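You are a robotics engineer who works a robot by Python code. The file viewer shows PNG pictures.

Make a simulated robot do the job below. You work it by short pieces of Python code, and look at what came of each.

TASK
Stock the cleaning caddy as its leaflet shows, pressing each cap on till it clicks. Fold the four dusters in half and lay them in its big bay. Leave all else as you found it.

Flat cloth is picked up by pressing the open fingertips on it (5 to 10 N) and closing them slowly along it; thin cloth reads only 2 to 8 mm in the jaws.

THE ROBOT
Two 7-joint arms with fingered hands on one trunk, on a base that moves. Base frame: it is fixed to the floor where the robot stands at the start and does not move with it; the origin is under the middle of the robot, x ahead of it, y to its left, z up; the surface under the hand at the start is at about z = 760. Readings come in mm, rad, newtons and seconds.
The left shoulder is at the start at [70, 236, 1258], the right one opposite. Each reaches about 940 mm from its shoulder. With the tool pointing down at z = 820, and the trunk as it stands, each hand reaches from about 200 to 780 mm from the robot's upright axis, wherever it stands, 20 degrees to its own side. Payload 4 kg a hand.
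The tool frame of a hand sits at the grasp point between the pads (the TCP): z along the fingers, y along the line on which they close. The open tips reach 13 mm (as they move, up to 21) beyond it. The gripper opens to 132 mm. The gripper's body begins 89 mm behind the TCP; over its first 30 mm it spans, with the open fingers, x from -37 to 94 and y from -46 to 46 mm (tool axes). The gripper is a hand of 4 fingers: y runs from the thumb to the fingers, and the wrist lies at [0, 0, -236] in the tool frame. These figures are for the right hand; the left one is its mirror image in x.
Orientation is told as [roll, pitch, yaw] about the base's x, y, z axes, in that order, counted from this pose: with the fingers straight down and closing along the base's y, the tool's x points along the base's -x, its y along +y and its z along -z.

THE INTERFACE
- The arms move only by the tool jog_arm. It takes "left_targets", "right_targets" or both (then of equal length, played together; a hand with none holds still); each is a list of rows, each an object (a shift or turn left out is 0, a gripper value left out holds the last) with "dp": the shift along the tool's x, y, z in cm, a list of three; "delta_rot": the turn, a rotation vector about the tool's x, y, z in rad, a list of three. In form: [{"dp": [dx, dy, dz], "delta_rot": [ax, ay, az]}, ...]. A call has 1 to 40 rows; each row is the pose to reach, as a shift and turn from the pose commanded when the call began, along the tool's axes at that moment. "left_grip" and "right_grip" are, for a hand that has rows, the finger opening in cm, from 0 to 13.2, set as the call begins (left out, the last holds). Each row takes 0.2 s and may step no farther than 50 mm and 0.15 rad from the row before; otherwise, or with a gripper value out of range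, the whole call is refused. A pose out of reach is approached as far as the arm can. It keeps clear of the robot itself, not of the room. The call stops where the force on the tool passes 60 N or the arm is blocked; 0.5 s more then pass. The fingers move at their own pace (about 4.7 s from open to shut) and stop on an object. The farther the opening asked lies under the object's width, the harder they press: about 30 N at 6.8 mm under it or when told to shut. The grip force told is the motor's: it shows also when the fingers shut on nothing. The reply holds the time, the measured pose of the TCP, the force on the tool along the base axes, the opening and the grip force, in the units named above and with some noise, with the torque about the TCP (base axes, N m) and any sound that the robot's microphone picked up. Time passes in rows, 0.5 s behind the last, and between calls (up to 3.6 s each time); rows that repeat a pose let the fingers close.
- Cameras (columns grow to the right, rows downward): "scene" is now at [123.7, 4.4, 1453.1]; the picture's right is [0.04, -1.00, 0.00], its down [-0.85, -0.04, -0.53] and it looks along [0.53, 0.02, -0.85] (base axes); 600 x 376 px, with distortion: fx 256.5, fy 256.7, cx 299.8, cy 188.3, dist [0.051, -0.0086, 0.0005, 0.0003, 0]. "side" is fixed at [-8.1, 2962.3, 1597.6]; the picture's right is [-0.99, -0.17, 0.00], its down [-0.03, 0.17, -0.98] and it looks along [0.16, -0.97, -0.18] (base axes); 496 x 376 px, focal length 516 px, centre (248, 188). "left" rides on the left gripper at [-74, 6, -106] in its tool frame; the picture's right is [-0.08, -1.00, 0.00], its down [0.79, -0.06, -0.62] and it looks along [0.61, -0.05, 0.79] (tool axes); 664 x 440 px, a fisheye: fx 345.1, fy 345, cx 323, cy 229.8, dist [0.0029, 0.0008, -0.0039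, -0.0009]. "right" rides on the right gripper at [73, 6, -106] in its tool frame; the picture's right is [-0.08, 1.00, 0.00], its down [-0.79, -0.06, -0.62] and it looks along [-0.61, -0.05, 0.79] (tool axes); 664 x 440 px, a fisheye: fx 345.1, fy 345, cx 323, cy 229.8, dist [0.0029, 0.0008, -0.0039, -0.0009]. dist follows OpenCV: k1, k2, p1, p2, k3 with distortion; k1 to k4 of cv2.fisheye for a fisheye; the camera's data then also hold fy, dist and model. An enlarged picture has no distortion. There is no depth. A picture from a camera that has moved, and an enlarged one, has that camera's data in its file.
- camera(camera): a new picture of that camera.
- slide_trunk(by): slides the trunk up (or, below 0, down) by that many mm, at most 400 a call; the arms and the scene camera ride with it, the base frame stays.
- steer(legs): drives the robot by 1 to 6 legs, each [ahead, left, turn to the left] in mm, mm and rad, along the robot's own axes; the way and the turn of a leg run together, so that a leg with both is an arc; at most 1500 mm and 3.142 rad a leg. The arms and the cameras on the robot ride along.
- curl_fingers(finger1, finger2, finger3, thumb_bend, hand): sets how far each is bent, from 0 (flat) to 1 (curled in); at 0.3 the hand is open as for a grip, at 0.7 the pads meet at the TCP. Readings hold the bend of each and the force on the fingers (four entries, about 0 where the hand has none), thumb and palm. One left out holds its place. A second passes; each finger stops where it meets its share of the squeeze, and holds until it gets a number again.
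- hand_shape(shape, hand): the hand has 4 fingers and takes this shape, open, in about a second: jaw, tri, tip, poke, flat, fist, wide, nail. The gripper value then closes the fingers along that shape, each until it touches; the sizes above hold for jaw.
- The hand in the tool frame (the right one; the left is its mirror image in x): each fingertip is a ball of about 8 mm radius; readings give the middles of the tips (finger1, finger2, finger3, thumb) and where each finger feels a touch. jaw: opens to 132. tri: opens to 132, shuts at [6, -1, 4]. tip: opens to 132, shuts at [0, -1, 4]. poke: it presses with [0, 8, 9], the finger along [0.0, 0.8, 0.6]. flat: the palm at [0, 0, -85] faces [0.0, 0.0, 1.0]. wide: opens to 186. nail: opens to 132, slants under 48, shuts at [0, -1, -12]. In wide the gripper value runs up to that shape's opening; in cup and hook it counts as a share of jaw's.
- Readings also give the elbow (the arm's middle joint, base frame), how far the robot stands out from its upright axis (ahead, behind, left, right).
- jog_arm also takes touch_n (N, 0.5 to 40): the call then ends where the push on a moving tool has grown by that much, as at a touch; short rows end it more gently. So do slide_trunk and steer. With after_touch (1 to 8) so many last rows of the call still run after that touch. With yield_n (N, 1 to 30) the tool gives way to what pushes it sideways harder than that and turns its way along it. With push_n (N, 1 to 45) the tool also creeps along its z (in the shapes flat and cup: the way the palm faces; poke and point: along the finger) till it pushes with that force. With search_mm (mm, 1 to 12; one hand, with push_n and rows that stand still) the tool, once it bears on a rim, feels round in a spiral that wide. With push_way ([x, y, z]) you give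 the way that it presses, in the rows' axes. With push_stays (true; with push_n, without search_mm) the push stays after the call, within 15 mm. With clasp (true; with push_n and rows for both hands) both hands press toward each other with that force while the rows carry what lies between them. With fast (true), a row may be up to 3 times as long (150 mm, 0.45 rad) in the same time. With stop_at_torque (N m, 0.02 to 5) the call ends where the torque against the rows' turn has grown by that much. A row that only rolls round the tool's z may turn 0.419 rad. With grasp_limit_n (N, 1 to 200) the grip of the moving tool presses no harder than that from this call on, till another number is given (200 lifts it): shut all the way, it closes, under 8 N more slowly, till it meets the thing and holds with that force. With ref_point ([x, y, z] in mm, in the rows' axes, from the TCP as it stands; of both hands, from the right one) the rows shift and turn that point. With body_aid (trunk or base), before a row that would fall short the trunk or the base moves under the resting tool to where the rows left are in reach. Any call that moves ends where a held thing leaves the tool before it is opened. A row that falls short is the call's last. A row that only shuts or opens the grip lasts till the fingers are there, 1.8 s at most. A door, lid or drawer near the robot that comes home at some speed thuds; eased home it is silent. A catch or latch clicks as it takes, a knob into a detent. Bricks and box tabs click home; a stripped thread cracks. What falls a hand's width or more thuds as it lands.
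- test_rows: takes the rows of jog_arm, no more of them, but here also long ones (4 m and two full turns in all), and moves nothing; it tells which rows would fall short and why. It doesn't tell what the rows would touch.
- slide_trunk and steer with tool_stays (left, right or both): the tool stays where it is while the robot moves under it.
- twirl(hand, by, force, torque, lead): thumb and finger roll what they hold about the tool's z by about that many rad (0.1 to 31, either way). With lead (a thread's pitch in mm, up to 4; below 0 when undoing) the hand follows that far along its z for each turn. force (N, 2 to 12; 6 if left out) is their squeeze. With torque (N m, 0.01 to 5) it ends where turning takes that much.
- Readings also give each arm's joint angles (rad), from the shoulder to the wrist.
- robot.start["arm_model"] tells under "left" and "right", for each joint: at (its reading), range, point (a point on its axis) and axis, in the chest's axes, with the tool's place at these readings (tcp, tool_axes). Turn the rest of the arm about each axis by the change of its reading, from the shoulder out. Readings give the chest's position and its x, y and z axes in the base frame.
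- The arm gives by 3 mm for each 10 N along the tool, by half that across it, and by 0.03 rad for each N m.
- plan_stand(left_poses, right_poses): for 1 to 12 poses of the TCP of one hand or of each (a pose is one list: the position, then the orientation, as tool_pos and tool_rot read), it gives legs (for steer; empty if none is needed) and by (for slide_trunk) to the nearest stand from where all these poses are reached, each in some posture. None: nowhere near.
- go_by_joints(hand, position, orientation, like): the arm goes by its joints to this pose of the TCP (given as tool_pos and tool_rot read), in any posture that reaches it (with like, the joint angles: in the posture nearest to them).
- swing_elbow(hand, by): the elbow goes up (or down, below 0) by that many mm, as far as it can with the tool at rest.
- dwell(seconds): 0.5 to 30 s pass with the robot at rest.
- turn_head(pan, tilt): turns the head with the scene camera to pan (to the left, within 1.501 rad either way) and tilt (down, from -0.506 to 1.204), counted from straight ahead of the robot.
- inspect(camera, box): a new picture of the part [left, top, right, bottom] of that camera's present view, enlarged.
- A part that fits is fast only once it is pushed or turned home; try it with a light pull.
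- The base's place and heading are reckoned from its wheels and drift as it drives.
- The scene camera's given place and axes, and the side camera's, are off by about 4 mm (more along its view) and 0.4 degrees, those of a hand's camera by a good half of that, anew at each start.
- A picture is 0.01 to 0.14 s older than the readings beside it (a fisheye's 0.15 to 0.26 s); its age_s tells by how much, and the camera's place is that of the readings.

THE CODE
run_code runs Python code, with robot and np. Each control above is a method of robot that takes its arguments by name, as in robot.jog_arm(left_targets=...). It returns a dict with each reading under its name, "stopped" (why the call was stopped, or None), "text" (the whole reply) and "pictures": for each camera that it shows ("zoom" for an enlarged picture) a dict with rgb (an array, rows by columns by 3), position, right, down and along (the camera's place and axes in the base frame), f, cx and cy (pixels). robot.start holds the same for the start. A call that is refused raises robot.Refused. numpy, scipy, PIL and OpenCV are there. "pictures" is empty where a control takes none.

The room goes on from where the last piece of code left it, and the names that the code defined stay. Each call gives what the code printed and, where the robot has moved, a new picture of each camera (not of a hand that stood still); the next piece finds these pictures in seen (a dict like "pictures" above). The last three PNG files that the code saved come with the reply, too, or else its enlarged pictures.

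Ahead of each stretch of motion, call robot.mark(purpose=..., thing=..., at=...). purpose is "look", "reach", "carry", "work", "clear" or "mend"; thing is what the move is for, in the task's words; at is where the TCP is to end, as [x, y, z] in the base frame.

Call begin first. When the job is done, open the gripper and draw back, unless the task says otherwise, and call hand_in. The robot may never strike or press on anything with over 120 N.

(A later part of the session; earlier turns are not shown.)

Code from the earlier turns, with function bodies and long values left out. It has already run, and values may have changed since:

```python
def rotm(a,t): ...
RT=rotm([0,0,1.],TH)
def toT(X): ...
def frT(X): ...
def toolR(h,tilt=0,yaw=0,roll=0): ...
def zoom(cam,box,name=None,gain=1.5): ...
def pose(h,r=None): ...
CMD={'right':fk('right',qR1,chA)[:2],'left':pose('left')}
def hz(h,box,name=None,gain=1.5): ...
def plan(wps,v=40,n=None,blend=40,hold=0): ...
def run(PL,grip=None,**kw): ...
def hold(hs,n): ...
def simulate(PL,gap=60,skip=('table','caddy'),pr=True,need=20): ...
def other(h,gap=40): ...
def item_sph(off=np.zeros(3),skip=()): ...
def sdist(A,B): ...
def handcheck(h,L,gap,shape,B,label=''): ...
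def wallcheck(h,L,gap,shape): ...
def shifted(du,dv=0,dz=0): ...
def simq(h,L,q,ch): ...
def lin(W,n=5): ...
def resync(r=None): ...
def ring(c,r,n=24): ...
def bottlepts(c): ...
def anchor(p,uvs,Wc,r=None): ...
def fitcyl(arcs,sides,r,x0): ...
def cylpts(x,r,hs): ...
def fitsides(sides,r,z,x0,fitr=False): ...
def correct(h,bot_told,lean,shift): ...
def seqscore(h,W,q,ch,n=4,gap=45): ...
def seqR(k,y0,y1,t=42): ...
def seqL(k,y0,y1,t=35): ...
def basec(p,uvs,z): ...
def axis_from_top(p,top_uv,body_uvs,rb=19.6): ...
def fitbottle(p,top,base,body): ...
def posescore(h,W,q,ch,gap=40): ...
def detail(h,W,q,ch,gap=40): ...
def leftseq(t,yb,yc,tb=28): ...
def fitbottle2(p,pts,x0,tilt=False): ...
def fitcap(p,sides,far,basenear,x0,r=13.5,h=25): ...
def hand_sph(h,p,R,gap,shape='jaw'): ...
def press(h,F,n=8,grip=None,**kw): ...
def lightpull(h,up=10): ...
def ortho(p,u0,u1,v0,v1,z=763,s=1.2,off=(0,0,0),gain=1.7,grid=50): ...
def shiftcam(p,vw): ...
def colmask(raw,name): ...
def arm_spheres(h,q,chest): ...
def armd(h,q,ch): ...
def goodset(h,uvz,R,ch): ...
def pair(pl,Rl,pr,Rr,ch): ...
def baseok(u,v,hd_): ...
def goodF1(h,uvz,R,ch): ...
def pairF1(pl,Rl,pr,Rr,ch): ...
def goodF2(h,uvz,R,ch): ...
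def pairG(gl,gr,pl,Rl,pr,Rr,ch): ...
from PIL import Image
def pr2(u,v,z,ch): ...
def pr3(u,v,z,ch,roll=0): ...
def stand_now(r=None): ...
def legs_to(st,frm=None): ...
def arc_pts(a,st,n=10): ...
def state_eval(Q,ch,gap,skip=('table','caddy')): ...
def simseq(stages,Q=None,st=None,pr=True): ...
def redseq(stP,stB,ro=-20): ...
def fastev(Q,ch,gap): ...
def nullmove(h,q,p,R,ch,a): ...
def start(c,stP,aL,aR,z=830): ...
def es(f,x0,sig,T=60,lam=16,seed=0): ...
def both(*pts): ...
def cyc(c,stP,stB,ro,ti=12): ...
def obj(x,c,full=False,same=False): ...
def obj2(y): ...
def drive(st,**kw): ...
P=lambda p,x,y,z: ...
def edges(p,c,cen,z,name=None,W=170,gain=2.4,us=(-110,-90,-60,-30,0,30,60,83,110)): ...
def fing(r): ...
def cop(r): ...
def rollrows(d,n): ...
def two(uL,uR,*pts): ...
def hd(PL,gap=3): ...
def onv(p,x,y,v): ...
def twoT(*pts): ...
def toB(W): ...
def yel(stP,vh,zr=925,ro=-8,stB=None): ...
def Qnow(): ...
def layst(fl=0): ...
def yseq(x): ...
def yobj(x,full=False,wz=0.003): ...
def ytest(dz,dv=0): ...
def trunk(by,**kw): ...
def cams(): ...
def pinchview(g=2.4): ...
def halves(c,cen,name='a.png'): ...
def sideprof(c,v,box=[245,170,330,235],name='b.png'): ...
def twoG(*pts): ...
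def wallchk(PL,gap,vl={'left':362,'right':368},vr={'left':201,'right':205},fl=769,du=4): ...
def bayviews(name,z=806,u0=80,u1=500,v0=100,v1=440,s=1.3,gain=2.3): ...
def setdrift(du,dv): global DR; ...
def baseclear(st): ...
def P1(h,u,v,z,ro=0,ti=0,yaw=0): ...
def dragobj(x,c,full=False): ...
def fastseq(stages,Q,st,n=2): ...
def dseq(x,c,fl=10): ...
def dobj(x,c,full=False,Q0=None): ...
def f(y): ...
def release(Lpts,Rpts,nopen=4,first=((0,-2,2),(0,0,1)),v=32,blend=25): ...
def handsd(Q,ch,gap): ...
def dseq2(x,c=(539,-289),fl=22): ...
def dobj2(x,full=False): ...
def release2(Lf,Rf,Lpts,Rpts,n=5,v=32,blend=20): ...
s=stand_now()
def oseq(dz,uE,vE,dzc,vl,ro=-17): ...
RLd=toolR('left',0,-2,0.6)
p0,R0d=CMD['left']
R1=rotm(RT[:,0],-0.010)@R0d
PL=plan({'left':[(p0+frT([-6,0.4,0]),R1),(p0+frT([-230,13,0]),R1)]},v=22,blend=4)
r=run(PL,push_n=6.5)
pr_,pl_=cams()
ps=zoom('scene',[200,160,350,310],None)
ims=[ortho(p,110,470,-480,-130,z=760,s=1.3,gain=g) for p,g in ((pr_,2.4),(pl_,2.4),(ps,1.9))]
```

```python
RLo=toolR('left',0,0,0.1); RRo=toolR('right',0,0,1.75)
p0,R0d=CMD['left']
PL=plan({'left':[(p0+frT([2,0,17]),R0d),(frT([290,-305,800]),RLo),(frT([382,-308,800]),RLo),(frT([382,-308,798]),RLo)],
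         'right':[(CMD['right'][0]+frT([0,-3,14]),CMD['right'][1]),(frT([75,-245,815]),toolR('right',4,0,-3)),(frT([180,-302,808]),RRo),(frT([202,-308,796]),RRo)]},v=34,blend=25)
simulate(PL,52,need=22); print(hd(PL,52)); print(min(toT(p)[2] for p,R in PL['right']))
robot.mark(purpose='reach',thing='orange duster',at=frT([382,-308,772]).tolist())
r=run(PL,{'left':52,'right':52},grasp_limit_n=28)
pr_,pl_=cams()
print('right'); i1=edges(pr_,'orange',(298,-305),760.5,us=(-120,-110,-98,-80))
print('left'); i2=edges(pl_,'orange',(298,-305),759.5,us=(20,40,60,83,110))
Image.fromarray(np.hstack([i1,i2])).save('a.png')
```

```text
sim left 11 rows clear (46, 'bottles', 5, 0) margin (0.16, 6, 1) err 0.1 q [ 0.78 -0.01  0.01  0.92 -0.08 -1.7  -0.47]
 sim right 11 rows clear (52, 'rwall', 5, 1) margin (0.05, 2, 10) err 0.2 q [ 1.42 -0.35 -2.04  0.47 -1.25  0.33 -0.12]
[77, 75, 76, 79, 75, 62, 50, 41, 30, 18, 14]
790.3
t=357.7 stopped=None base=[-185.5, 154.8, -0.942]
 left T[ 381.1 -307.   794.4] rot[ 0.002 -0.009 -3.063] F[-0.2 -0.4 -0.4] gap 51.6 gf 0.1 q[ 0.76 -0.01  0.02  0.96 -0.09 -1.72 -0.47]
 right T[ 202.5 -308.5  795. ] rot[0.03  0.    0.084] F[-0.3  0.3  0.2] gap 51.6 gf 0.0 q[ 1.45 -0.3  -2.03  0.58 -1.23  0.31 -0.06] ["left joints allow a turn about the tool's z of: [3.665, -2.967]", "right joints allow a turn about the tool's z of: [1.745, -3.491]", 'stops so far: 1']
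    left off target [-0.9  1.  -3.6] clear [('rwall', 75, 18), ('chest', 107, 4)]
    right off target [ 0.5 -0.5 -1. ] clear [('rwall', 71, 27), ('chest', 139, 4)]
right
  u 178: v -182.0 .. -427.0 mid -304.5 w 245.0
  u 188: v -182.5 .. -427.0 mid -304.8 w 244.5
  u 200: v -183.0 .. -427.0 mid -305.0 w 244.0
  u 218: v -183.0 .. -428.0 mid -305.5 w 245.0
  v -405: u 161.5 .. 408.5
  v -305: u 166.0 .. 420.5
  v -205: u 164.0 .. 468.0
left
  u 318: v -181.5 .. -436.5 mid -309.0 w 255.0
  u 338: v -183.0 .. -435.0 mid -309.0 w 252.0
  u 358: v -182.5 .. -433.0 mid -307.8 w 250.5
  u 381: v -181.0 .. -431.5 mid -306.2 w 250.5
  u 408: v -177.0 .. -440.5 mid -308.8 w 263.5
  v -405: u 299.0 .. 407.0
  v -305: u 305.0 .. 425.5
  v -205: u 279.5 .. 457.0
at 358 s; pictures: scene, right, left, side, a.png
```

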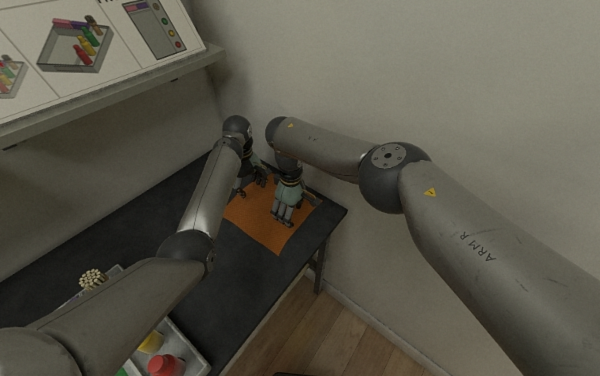

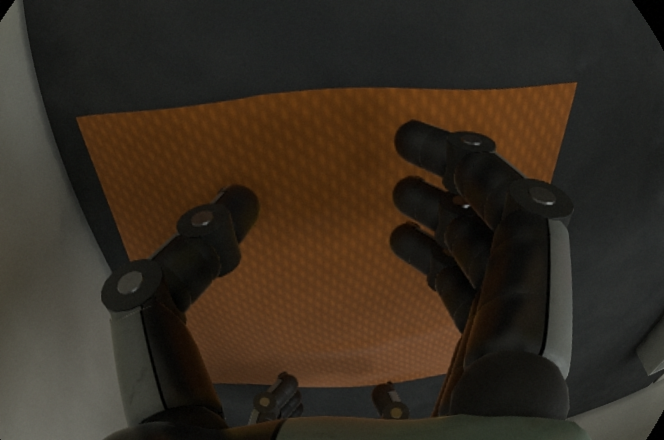

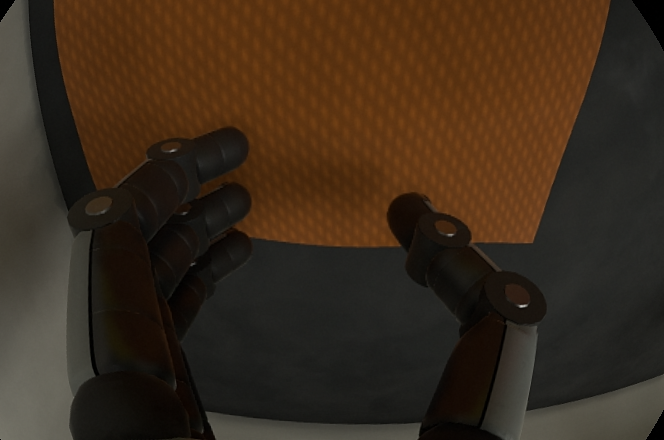

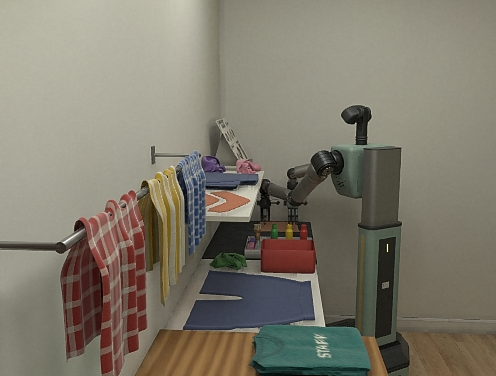

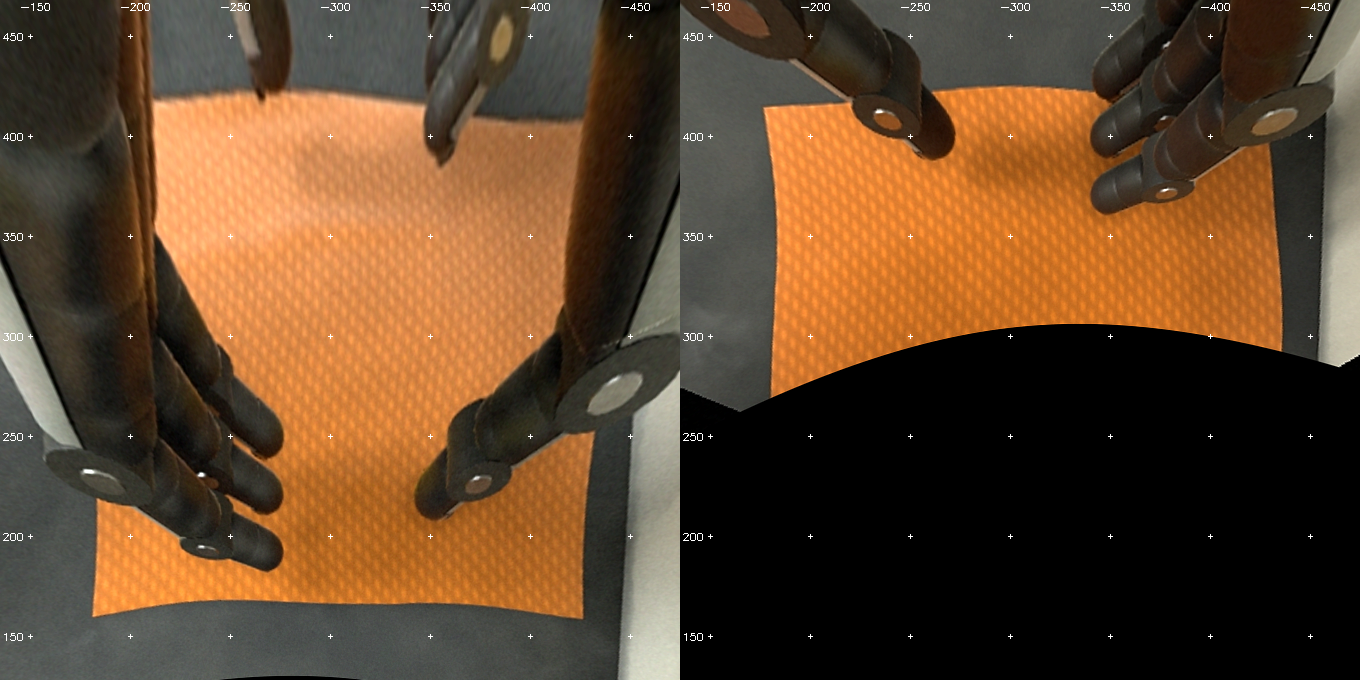

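```python
resync()
RLo=toolR('left',0,0,0.0)
PL=plan({'left':[(frT([380,-309,777.5]),RLo)],'right':[(frT([195.5,-307,778.5]),RRo)]},v=20)
simulate(PL,52,need=25); simulate({'right':PL['right']+[(frT([195.5,-307,768]),RRo)]},52,need=25)
r=run(PL)
r=run(hold(['left','right'],6),push_n=9); _=cop(r); fing(r)
```

```text
sim left 3 rows clear (71, 'rwall', 24, 2) margin (0.32, 6, 0) err 0.2 q [ 0.77 -0.01 -0.    0.89 -0.08 -1.65 -0.46]
 sim right 3 rows clear (71, 'rwall', 27, 0) margin (0.08, 2, 0) err 0.1 q [ 1.42 -0.31 -2.05  0.56 -1.2   0.31 -0.07]
 sim right 4 rows clear (71, 'rwall', 27, 0) margin (0.07, 2, 3) err 0.1 q [ 1.39 -0.33 -2.08  0.51 -1.19  0.33 -0.08]
t=358.7 stopped=None base=[-185.5, 154.8, -0.942]
 left T[ 379.9 -309.1  776.9] rot[-0.003 -0.003 -3.055] F[-0.1 -0.2 -0.4] gap 51.6 gf 0.1 q[ 0.76 -0.01 -0.    0.9  -0.08 -1.67 -0.45]
 right T[ 195.1 -307.1  778.4] rot[0.03  0.    0.082] F[-0.4 -0.1  0.2] gap 51.6 gf 0.1 q[ 1.43 -0.28 -2.03  0.62 -1.21  0.28 -0.05] ["left joints allow a turn about the tool's z of: [3.665, -2.793]", "right joints allow a turn about the tool's z of: [3.491, -3.491]", 'stops so far: 1']
    left off target [-0.1 -0.1 -0.6] clear [('rwall', 72, 24), ('chest', 108, 4)]
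    right off target [-0.4 -0.1 -0.1] clear [('rwall', 73, 27), ('chest', 140, 4)]
t=360.4 stopped=None base=[-185.5, 154.8, -0.942]
 left T[ 379.6 -309.8  772.3] rot[ 0.004  0.005 -3.058] F[-1.9  0.7  8.3] gap 53.2 gf 0.1 q[ 0.76 -0.01 -0.01  0.88 -0.08 -1.64 -0.45]
 right T[ 194.8 -306.7  773.3] rot[ 0.031 -0.002  0.082] F[-1.5  0.5  9.9] gap 51.6 gf 0.1 q[ 1.41 -0.3  -2.05  0.57 -1.2   0.3  -0.07] ["left joints allow a turn about the tool's z of: [3.491, -2.618]", "right joints allow a turn about the tool's z of: [2.094, -3.316]", 'stops so far: 1']
    left off target [-0.4 -0.8 -5.2] clear [('rwall', 72, 24), ('chest', 108, 4)]
    right off target [-0.7  0.3 -5.2] clear [('rwall', 73, 27), ('chest', 137, 4)]
   left F [-1.8  0.9  8.3] cop v -6 u -1
   right F [-1.5  0.6  9.9] cop v 8 u 7
   left ff [0.2, 0.0, 0.1, 0.0, 2.1, 0.0] tips [[-23.1, 33.3, 4.9], [0.9, 32.9, 4.6], [23.0, 33.6, 5.2], [0.3, -36.7, 2.9]] mean [-0.93, 0.1, 6.44]
   right ff [0.1, 0.0, 0.0, 0.0, 0.0, 0.1] tips [[22.7, 34.0, 6.3], [0.2, 33.7, 5.2], [-23.2, 34.0, 4.8], [0.3, -34.3, 3.8]] mean [-1.25, 0.23, 6.58]
at 360 s; pictures: scene, right, left, side
```

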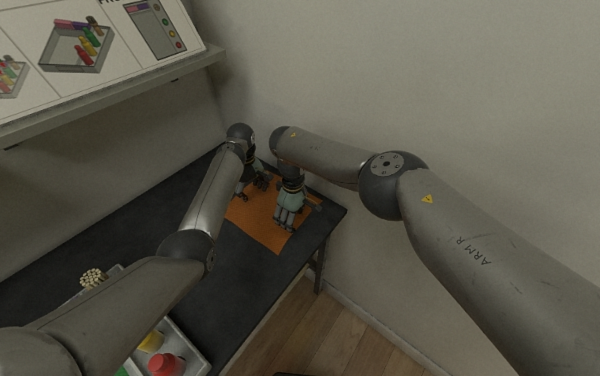

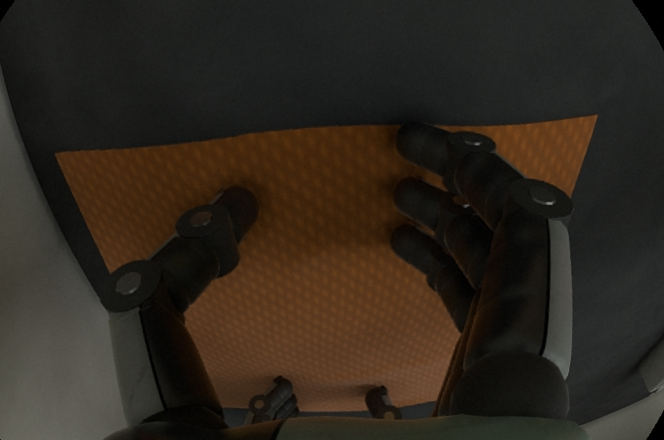

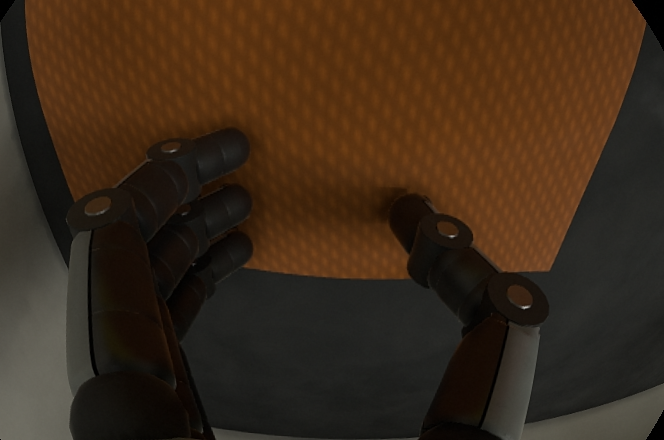

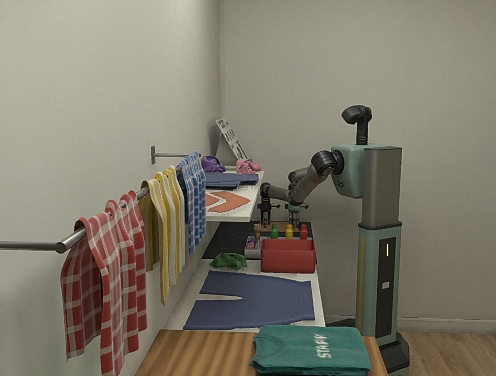

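```python
robot.mark(purpose='work',thing='orange duster',at=frT([380,-292,772]).tolist())
PL=rollrows({'left':-0.009,'right':0.009},9)
PL['left']=[(p+frT([0,min(17,2.5*(i+1)),0]),R) for i,(p,R) in enumerate(PL['left'])]
r=run(PL,{'left':13,'right':13},push_n=8.5); _=cop(r); fing(r)
pinchview(2.6); halves('orange',(298,-300),'b.png')
```

```text
t=362.7 stopped=None base=[-185.5, 154.8, -0.942]
 left T[ 379.  -294.3  771.7] rot[ 0.014  0.007 -3.06 ] F[-1.2 -4.7  9.4] gap 8.8 gf 2.3 q[ 0.7  -0.    0.01  1.   -0.09 -1.68 -0.46]
 right T[ 194.9 -305.1  771.4] rot[ 0.047 -0.003  0.075] F[-2.   3.2 11.6] gap 8.2 gf 2.8 q[ 1.4  -0.3  -2.05  0.55 -1.2   0.32 -0.08] ["left joints allow a turn about the tool's z of: [3.84, -3.316]", "right joints allow a turn about the tool's z of: [1.222, -3.316]", 'stops so far: 1']
    left off target [-0.6 -1.5 -0.6] clear [('bottles', 89, 5), ('rwall', 93, 24)]
    right off target [ 0.   1.6 -1.9] clear [('rwall', 79, 27), ('chest', 136, 4)]
   left F [-1.6 -4.6  9.4] cop v -6 u 4
   right F [-1.7  3.4 11.6] cop v 2 u 12
   left ff [0.0, 0.2, 0.1, 0.0, 0.0, 0.0] tips [[-23.2, 11.3, 3.3], [0.7, 10.0, 3.7], [23.3, 5.4, 3.6], [0.6, -9.9, 0.3]] mean [-1.26, -2.87, 8.52]
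   right ff [0.0, 0.4, 0.0, 0.0, 0.0, 0.1] tips [[23.2, 5.4, 2.6], [-0.7, 10.0, 3.6], [-23.8, 6.2, 2.9], [-0.2, -8.5, 0.9]] mean [-0.71, 1.05, 11.9]
  u 170: v -205.5 .. -408.0 mid -306.8 w 202.5
  u 178: v -205.5 .. -407.0 mid -306.2 w 201.5
  u 188: v -206.5 .. -407.0 mid -306.8 w 200.5
  u 198: v -206.5 .. -406.5 mid -306.5 w 200.0
  u 328: v -203.0 .. -409.0 mid -306.0 w 206.0
  u 348: v -203.5 .. -406.0 mid -304.8 w 202.5
  u 368: v -203.5 .. -404.5 mid -304.0 w 201.0
  u 381: v -202.0 .. -402.0 mid -302.0 w 200.0
  u 398: v -200.0 .. -399.0 mid -299.5 w 199.0
  u 408: v -199.0 .. -314.0 mid -256.5 w 115.0
at 363 s; pictures: scene, right, left, side, a.png, b.png
```

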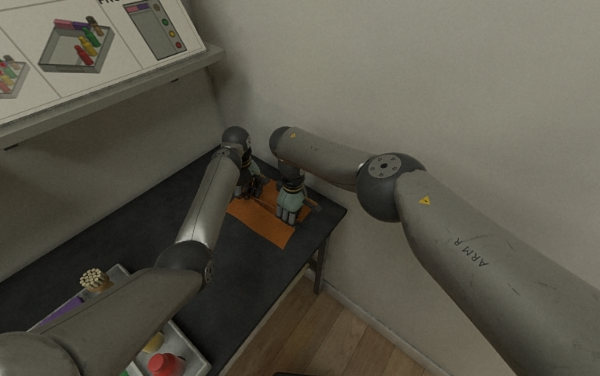

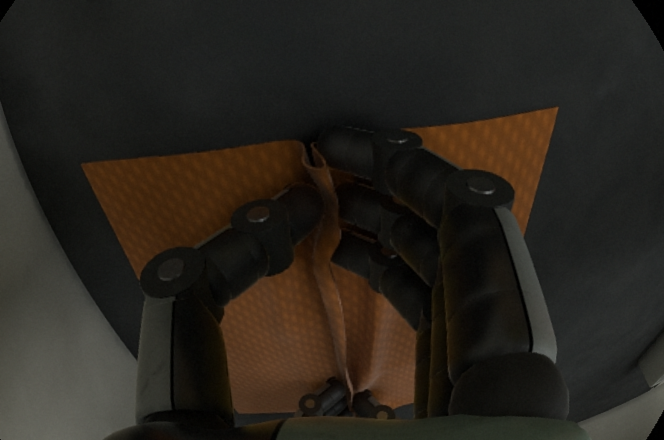

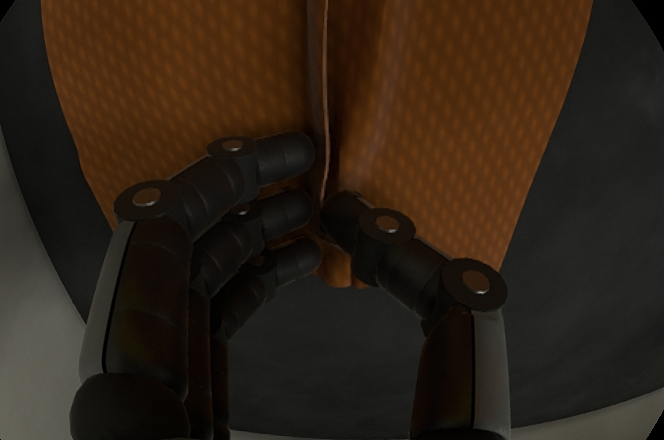

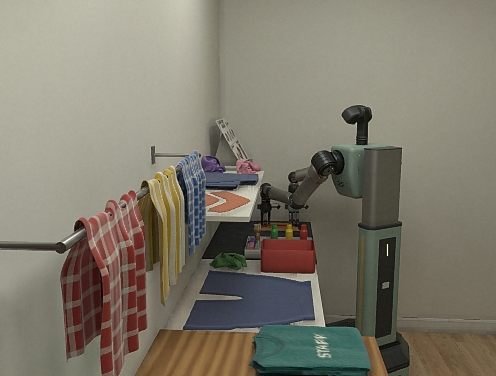

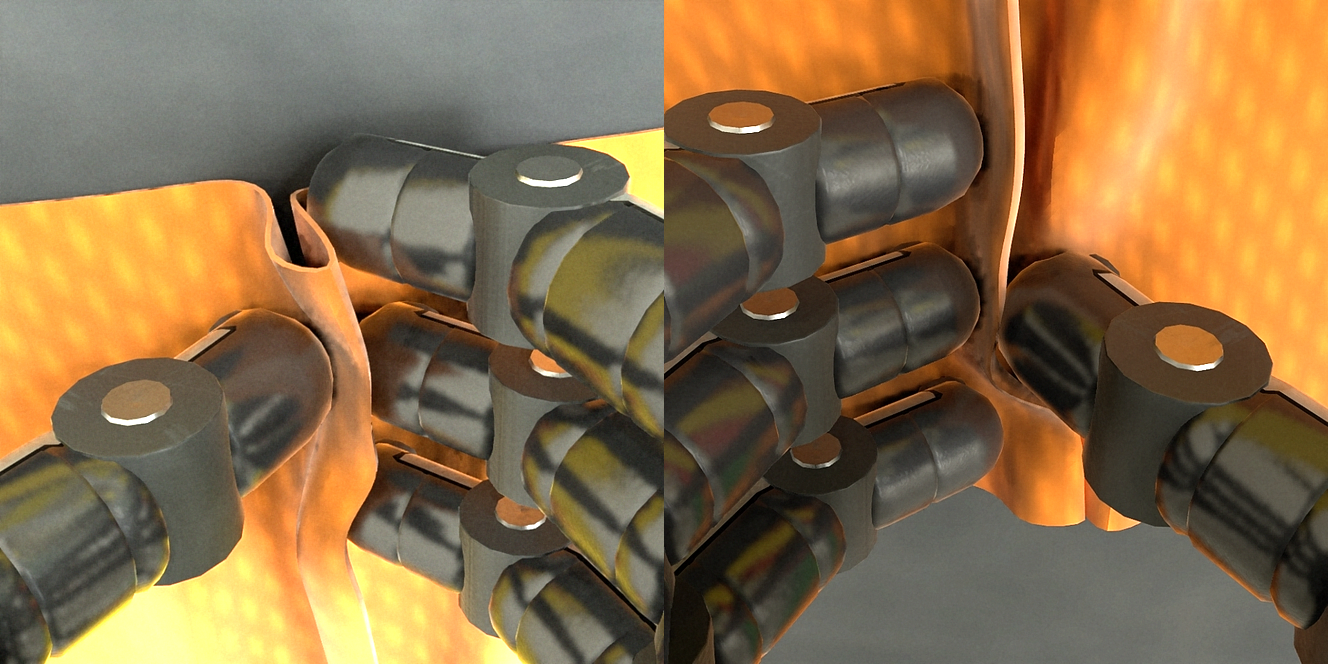

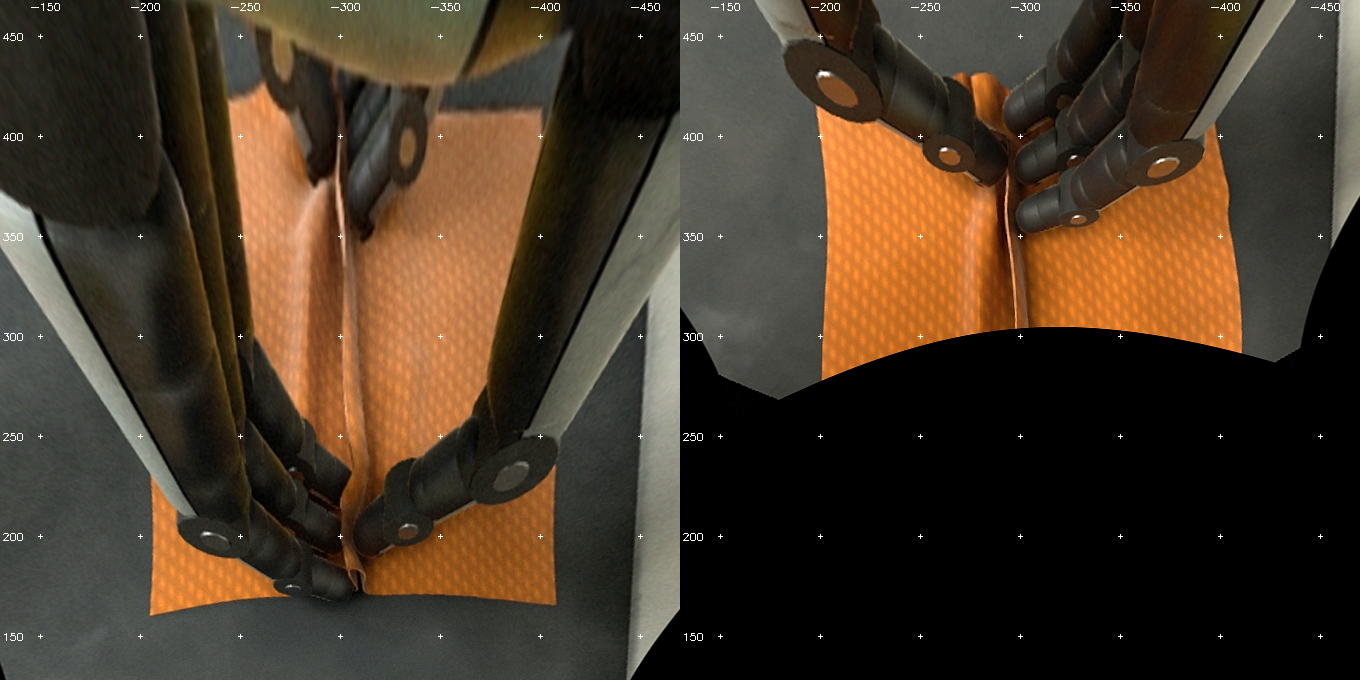

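```python
r=run(hold(['left','right'],4),{'left':0,'right':0},grasp_limit_n=12); fing(r)
for h in CMD: CMD[h]=(CMD[h][0]+frT([0,0,-4.5]),CMD[h][1])
PL=plan(toB({'left':[P1('left',377,-296,812,0,0,1)],'right':[P1('right',196,-305,812,0,0,1)]}),v=14); simulate(PL,5,need=25)
robot.mark(purpose='carry',thing='orange duster',at=frT([320,-315,1022]).tolist())
r=run(PL); fing(r); pinchview(2.6)
```

```text
t=364.2 stopped=None base=[-185.5, 154.8, -0.942]
 left T[ 379.2 -294.2  772.1] rot[ 0.014  0.009 -3.06 ] F[-1.1 -4.7  9.5] gap 3.4 gf 12.3 q[ 0.7  -0.    0.01  1.   -0.09 -1.68 -0.46]
 right T[ 194.9 -305.   771.8] rot[ 0.047 -0.003  0.075] F[-2.   3.4 12. ] gap 4.0 gf 12.0 q[ 1.4  -0.3  -2.05  0.55 -1.2   0.32 -0.08] ["left joints allow a turn about the tool's z of: [3.84, -3.316]", "right joints allow a turn about the tool's z of: [1.222, -3.316]", 'stops so far: 1']
    left off target [0.2 0.2 0.4] clear [('bottles', 89, 5), ('rwall', 94, 24)]
    right off target [0.  0.1 0.4] clear [('rwall', 80, 27), ('chest', 136, 4)]
   left ff [0.0, 0.3, 0.0, 0.1, 0.0, 0.0] tips [[-23.0, 6.5, 3.0], [0.3, 9.7, 4.8], [23.0, -0.2, 2.9], [-0.5, -6.6, 0.8]] mean [-1.08, -4.78, 9.27]
   right ff [0.1, 0.4, 0.0, 0.0, 0.0, 0.0] tips [[22.8, 3.1, 3.1], [-0.7, 10.0, 3.6], [-23.4, 2.3, 3.1], [-0.3, -7.6, 0.7]] mean [-2.13, 3.55, 12.21]
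 sim left 5 rows clear (90, 'rwall', 24, 3) margin (0.23, 6, 4) err 0.2 q [ 0.74 -0.01  0.01  1.04 -0.08 -1.77 -0.45]
 sim right 5 rows clear (79, 'rwall', 27, 0) margin (0.07, 2, 0) err 0.0 q [ 1.48 -0.26 -1.98  0.69 -1.25  0.24 -0.04]
t=366.5 stopped=None base=[-185.5, 154.8, -0.942]
 left T[ 379.  -294.9  809.6] rot[-0.009  0.    -3.042] F[-0.4 -0.3 -0.4] gap 0.0 gf 12.1 q[ 0.72 -0.01  0.01  1.06 -0.08 -1.79 -0.45]
 right T[ 196.8 -306.5  812.3] rot[-0.006  0.     0.1  ] F[ 0.  -0.3  0.2] gap 0.0 gf 12.4 q[ 1.5  -0.23 -1.96  0.76 -1.25  0.21 -0.01] ["left joints allow a turn about the tool's z of: [3.84, -4.014]", "right joints allow a turn about the tool's z of: [3.316, -3.491]", 'stops so far: 1']
    left off target [ 2.   1.1 -2.4] clear [('rwall', 92, 24), ('bottles', 98, 5)]
    right off target [ 0.8 -1.5  0.3] clear [('rwall', 83, 27), ('chest', 147, 4)]
   left ff [0.1, 0.0, 0.0, 0.0, 0.0, 0.1] tips [[-23.2, 3.6, 3.4], [0.2, 9.9, 7.6], [23.0, -3.2, 2.5], [0.5, -7.5, 2.9]] mean None
   right ff [0.0, 0.0, 0.1, 0.0, 0.0, 0.1] tips [[23.3, 0.5, 2.9], [0.0, 8.9, 6.0], [-22.6, -0.6, 3.5], [-0.5, -7.1, 2.2]] mean None
at 367 s; pictures: scene, right, left, side, a.png
```

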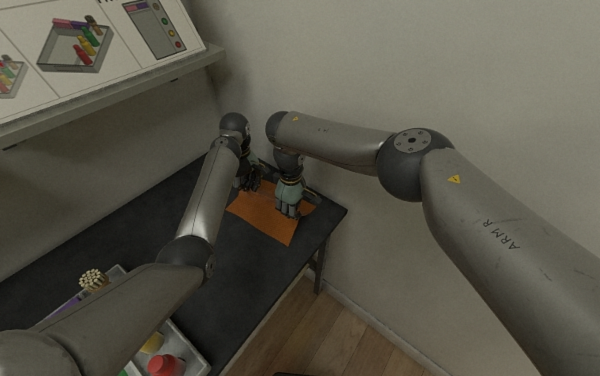

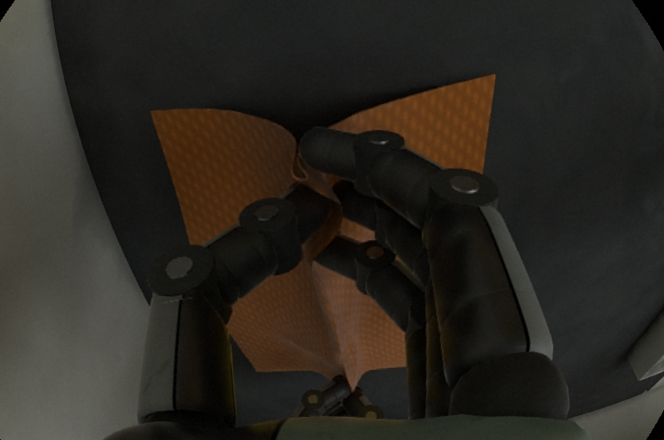

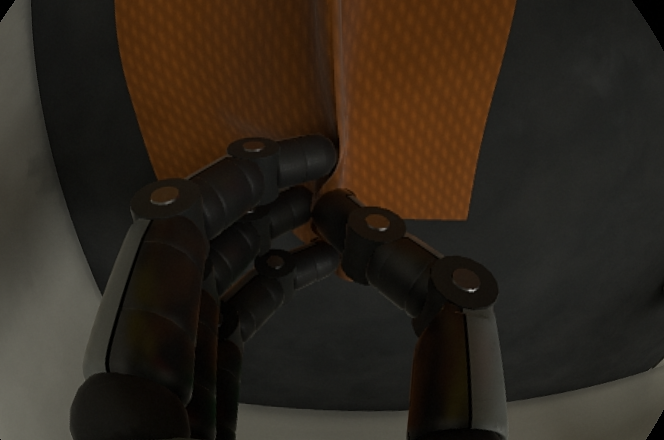

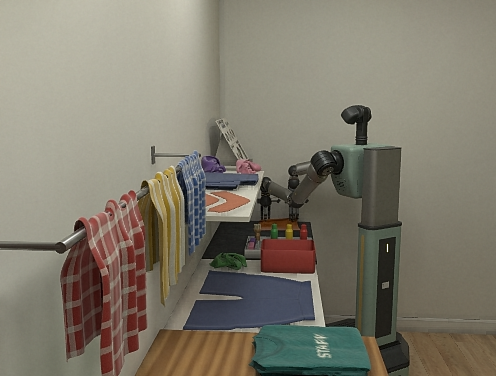

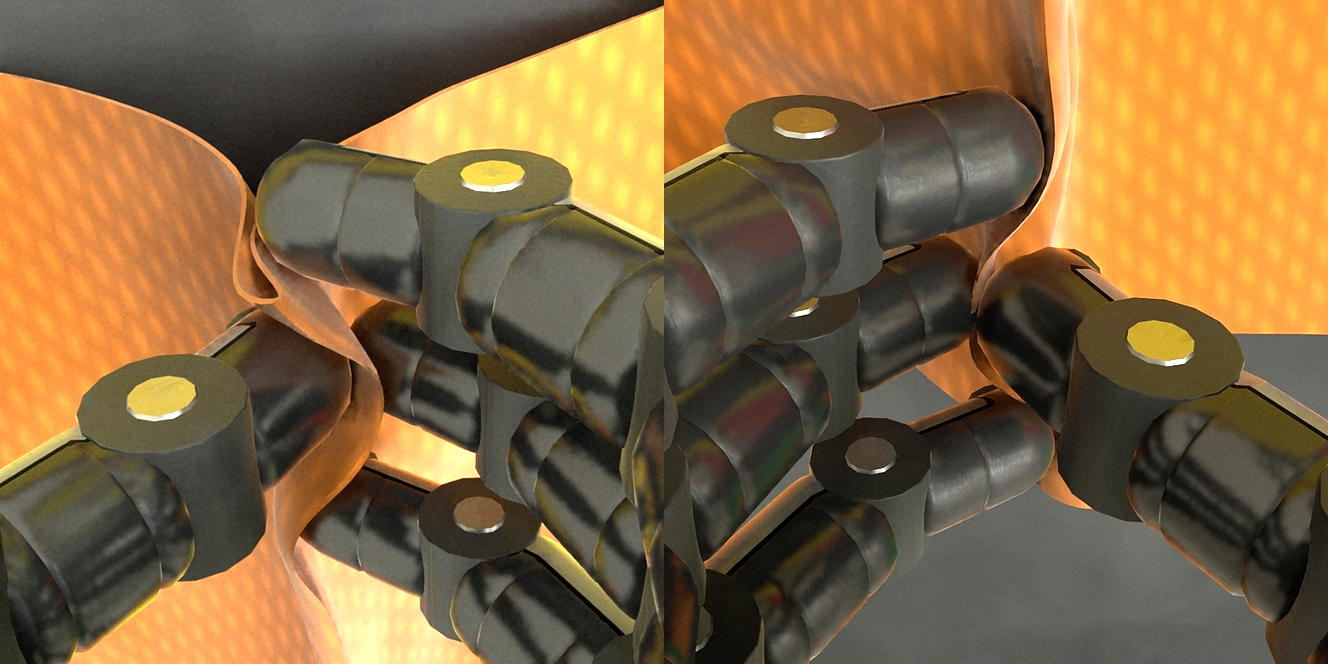

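```python
resync(); s=stand_now()
W={'left':[P1('left',368,-300,850,-5,4,1),P1('left',321,-315,904,-17,12)],'right':[P1('right',188,-307,852,-5,4,1),P1('right',141.5,-315,904,-17,12)]}
PL=plan(toB(W),v=20,blend=25); simulate(PL,5,need=25); print(hd(PL)); print([int(np.linalg.norm(a[0]-b[0])) for a,b in zip(PL['left'],PL['right'])])
r=run(PL); assert r['stopped'] is None
r=trunk(125); fing(r)
sideprof('orange',-315)
b=hz('right',[240,20,420,200],None); c=hz('left',[230,40,450,320],None)
Image.fromarray(np.clip(np.hstack([b['rgb'],c['rgb']]).astype(float)*3,0,255).astype(np.uint8)).save('a.png')
```

```text
sim left 8 rows clear (38, 'bottles', 5, 7) margin (0.19, 6, 3) err 0.1 q [ 0.53 -0.01 -0.17  1.62 -0.05 -1.79 -0.3 ]
 sim right 8 rows clear (65, 'rwall', 5, 7) margin (0.19, 2, 0) err 0.1 q [ 1.67  0.16 -1.83  1.62 -1.25 -0.27  0.39]
[16, 16, 16, 18, 20, 22, 24, 24]
[182, 181, 180, 179, 179, 179, 179, 179]
t=369.2 stopped=None base=[-185.5, 154.8, -0.942]
 left T[ 320.2 -314.5  903.9] rot[ 0.304  0.192 -3.002] F[-0.2 -0.3 -0.4] gap 0.0 gf 11.9 q[ 0.52 -0.02 -0.16  1.63 -0.06 -1.8  -0.3 ]
 right T[ 141.2 -313.8  903.8] rot[-0.304 -0.192  0.143] F[ 0.2 -0.2  0.3] gap 0.0 gf 11.7 q[ 1.67  0.16 -1.82  1.63 -1.27 -0.27  0.4 ] ["left joints allow a turn about the tool's z of: [3.316, -4.189]", "right joints allow a turn about the tool's z of: [2.618, -3.84]", 'stops so far: 1']
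    left off target [-0.8  0.5 -0.1] clear [('bottles', 37, 5), ('chest', 74, 4)]
    right off target [-0.3  1.2 -0.2] clear [('rwall', 65, 5), ('chest', 179, 4)]
t=371.6 stopped=None base=[-185.5, 154.8, -0.942]
 left T[ 320.2 -315.3 1028.4] rot[ 0.302  0.192 -3.002] F[ 0.  -0.3 -0.5] gap 0.0 gf 11.8 q[ 0.53 -0.01 -0.17  1.63 -0.03 -1.8  -0.32]
 right T[ 141.9 -314.9 1027.8] rot[-0.304 -0.192  0.143] F[-0.4 -0.1 -0.2] gap 0.0 gf 11.9 q[ 1.67  0.16 -1.83  1.63 -1.26 -0.27  0.4 ] ['stops so far: 1']
[-168.1  165.6  -58.7  109.9]
   left ff [0.1, 0.0, 0.1, 0.0, 0.0, 0.1] tips [[-22.9, 2.6, 3.3], [-0.1, 8.8, 7.5], [23.0, -3.2, 2.5], [0.5, -7.5, 2.9]] mean None
   right ff [0.1, 0.0, 0.1, 0.0, 0.0, 0.1] tips [[23.3, 0.5, 2.9], [0.0, 8.9, 6.0], [-22.6, -0.6, 3.5], [-0.5, -7.1, 2.2]] mean None
[ 376. -315.  964.] [ 376. -315. 1014.]
[ 346. -315.  903.] [ 347. -315. 1025.]
[ 317. -315.  907.] [ 318. -315. 1025.]
[ 287. -315.  910.] [ 289. -315. 1028.]
[ 258. -315.  910.] [ 260. -315. 1031.]
[ 229. -315.  911.] [ 231. -315. 1033.]
[ 200. -315.  917.] [ 201. -315.  976.]
[ 171. -315.  923.] [ 172. -315.  959.]
[ 141. -315.  917.] [ 142. -315.  960.]
[[192.283  87.164]
 [354.023  90.153]]
at 373 s; pictures: scene, right, left, side, b.png, a.png
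```

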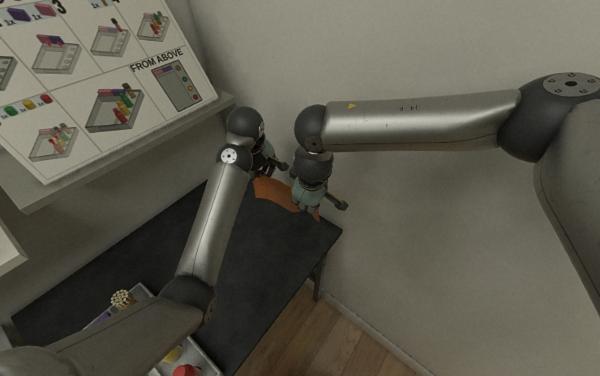

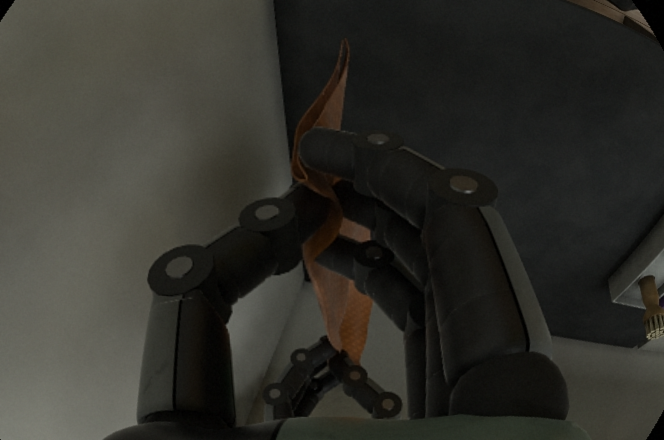

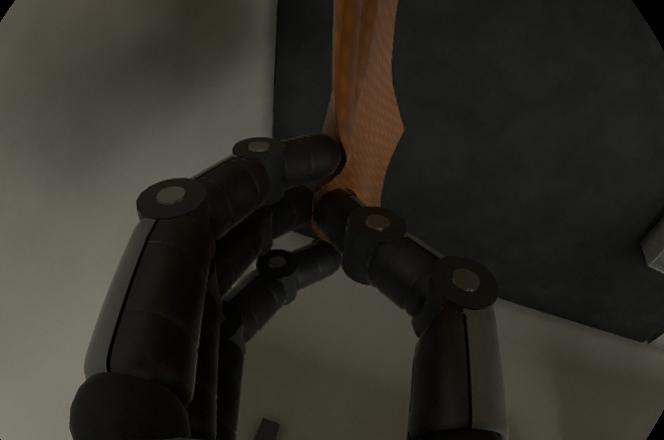

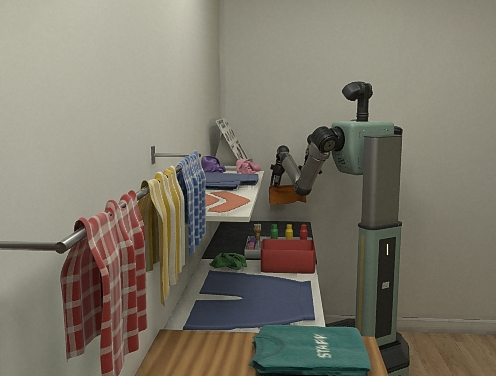

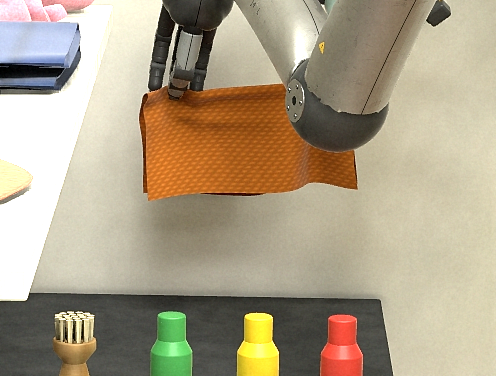

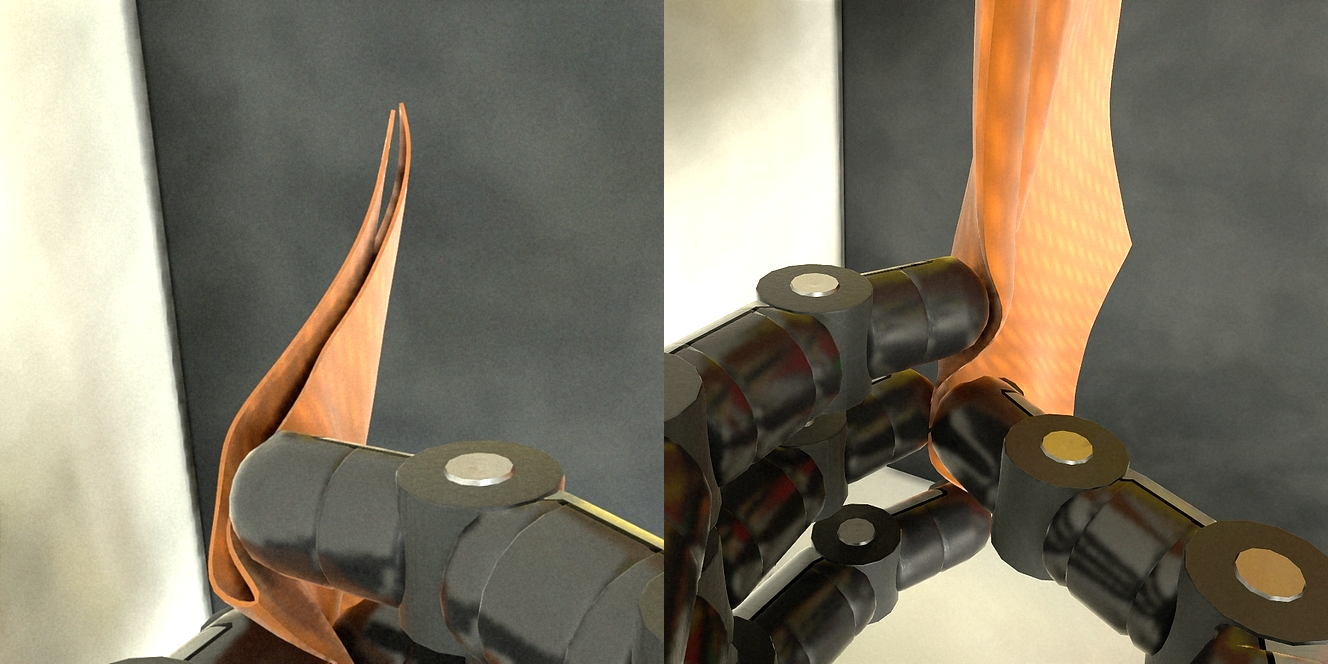

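```python
resync(); s=stand_now(); setdrift(3,-20)
st2=(s[0]+1,s[1]+533,s[2],s[3])
_=simseq([('drive','base',st2,3)]); print([round(baseclear(x)) for x in arc_pts(s,st2)])
robot.mark(purpose='carry',thing='orange duster',at=frT([321,218,1028]).tolist())
r=drive(st2)
_=bayviews('a.png')
```

```text
drive    lt(27, 'shelfU', 17) lm(0.21, 6) rt(88, 'arm', -1) rm(0.21, 5) as(89.5, 9, 10) hs(24.4, 3, 15) E0.0 
         [ 0.53 -0.01 -0.17  1.63 -0.03 -1.8  -0.32] [ 1.67  0.16 -1.83  1.63 -1.26 -0.27  0.4 ]
[63, 38, 23, 23, 23, 36, 49, 62, 76, 82]
leg [-454.994  277.616    0.   ]
t=376.4 stopped=None base=[-218.0, 690.8, -0.957]
 left T[ 318.2  209.7 1028.5] rot[ 0.302  0.192 -3.021] F[ 0.  -0.2 -0.6] gap 0.0 gf 12.4 q[ 0.53 -0.01 -0.17  1.63 -0.03 -1.8  -0.32]
 right T[ 139.9  213.5 1027.9] rot[-0.304 -0.196  0.124] F[-0.5  0.1  0.1] gap 0.0 gf 12.0 q[ 1.68  0.16 -1.83  1.63 -1.26 -0.27  0.41] ['stops so far: 1']
[-162.1  698.5  -59.7  109.9]
at 378 s; pictures: scene, right, left, side, a.png
```

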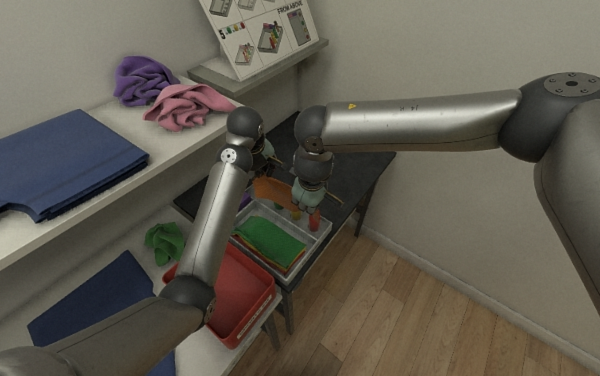

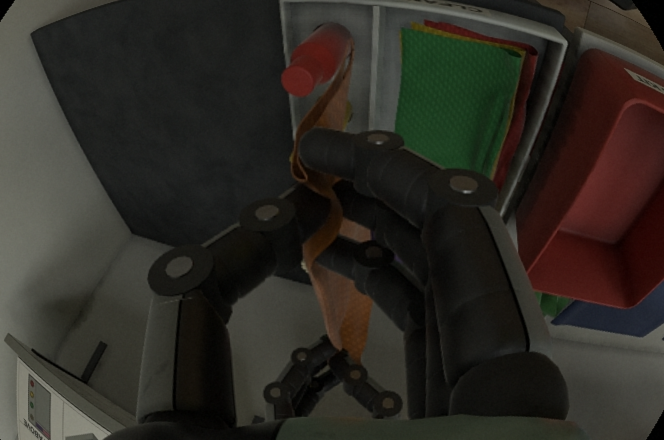

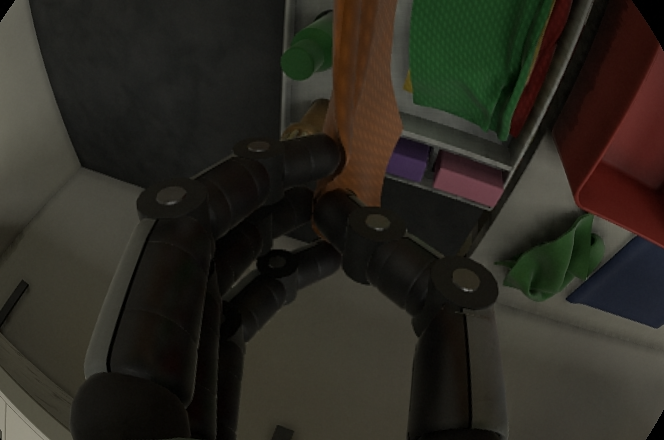

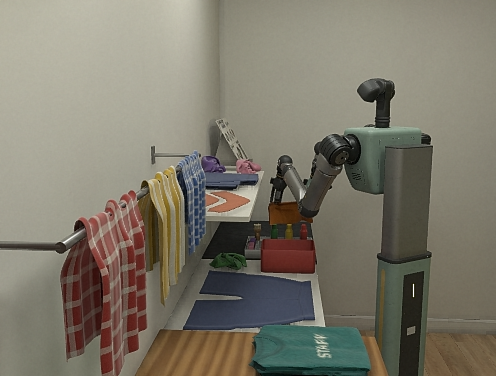

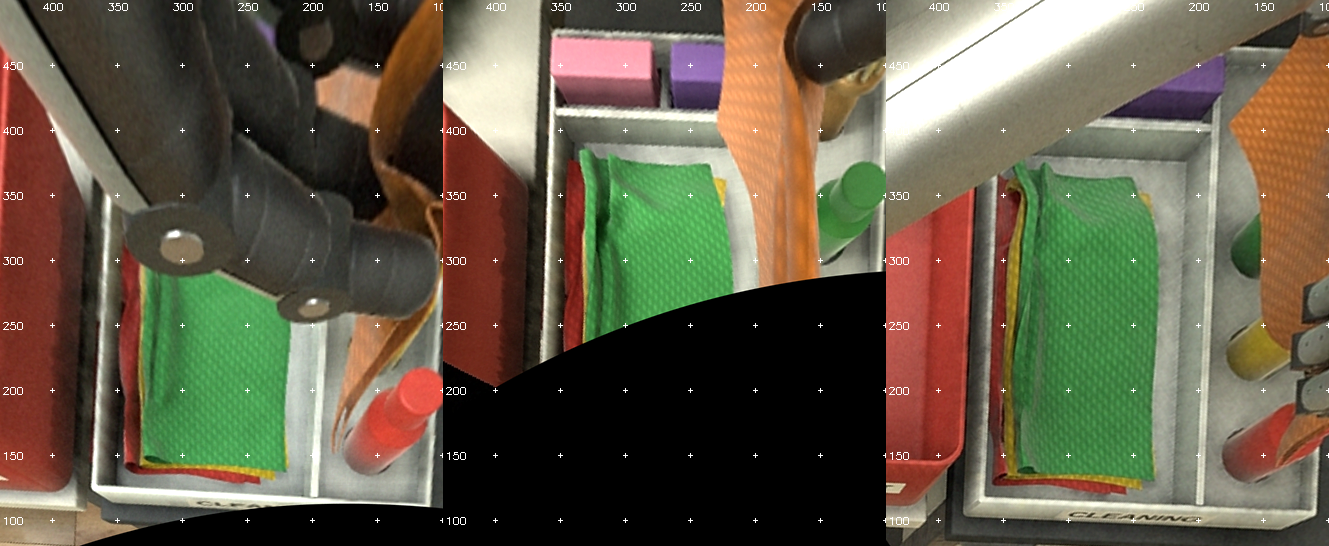

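```python
VL={'left':353,'right':361}; VR={'left':191,'right':199}; setdrift(3,-21)
def twoY(*pts,yaw=-2): return {h:[P1(h,*p[i],yaw) for p in pts] for i,h in enumerate(('left','right'))}
W=twoY(((337,212,950,-8,13),(158.5,218,935,-8,12)),((347,210,902,-1,9),(168.5,216,881,-3,7)),((348,240,890,4,7),(169,243,869,-1,5)),((348,285,858,11,4),(169,283,839,3,2)),((348,315,826,17,0),(169,309,813,6,0)),((348,316,821,17,0),(169,310,808,6,0)))
PL=plan(toB(W),v=19,blend=14)
simulate(PL,3,skip=('table','caddy','bottles'),need=15); print(hd(PL)); wallchk(PL,3,VL,VR,fl=790,du=2); wallchk({h:L[-1:] for h,L in PL.items()},18,VL,VR,fl=790,du=2)
print([int(np.linalg.norm(a[0]-b[0])) for a,b in zip(PL['left'],PL['right'])])
```

```text
sim left 17 rows clear (22, 'bin', 27, 16) margin (0.22, 6, 0) err 0.2 q [ 0.62  0.04 -0.15  0.9  -0.08 -1.77 -0.4 ]
 sim right 17 rows clear (15, 'bin', 18, 16) margin (0.17, 2, 16) err 0.2 q [ 1.24 -0.23 -1.99  0.77 -1.1   0.11  0.07]
[23, 21, 20, 19, 18, 16, 14, 12, 11, 11, 11, 11, 11, 11, 13, 14, 14]
   left {'lwall': 20, 'div': 70, 'near': 166, 'far': 26, 'bin': 19, 'floor': 14, 'caps': 23, 'bodies': 42}
   right {'lwall': 18, 'div': 58, 'near': 12, 'far': 199, 'bin': 22, 'floor': 3, 'caps': 14, 'bodies': 28}
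   left {'lwall': 15, 'div': 67, 'near': 166, 'far': 26, 'bin': 16, 'floor': 12, 'caps': 82, 'bodies': 75}
   right {'lwall': 15, 'div': 60, 'near': 12, 'far': 199, 'bin': 19, 'floor': 2, 'caps': 76, 'bodies': 68}
[178, 178, 178, 178, 179, 179, 179, 179, 179, 180, 180, 180, 180, 179, 179, 179, 179]
at 378 s; pictures: none, as the robot has not moved
```

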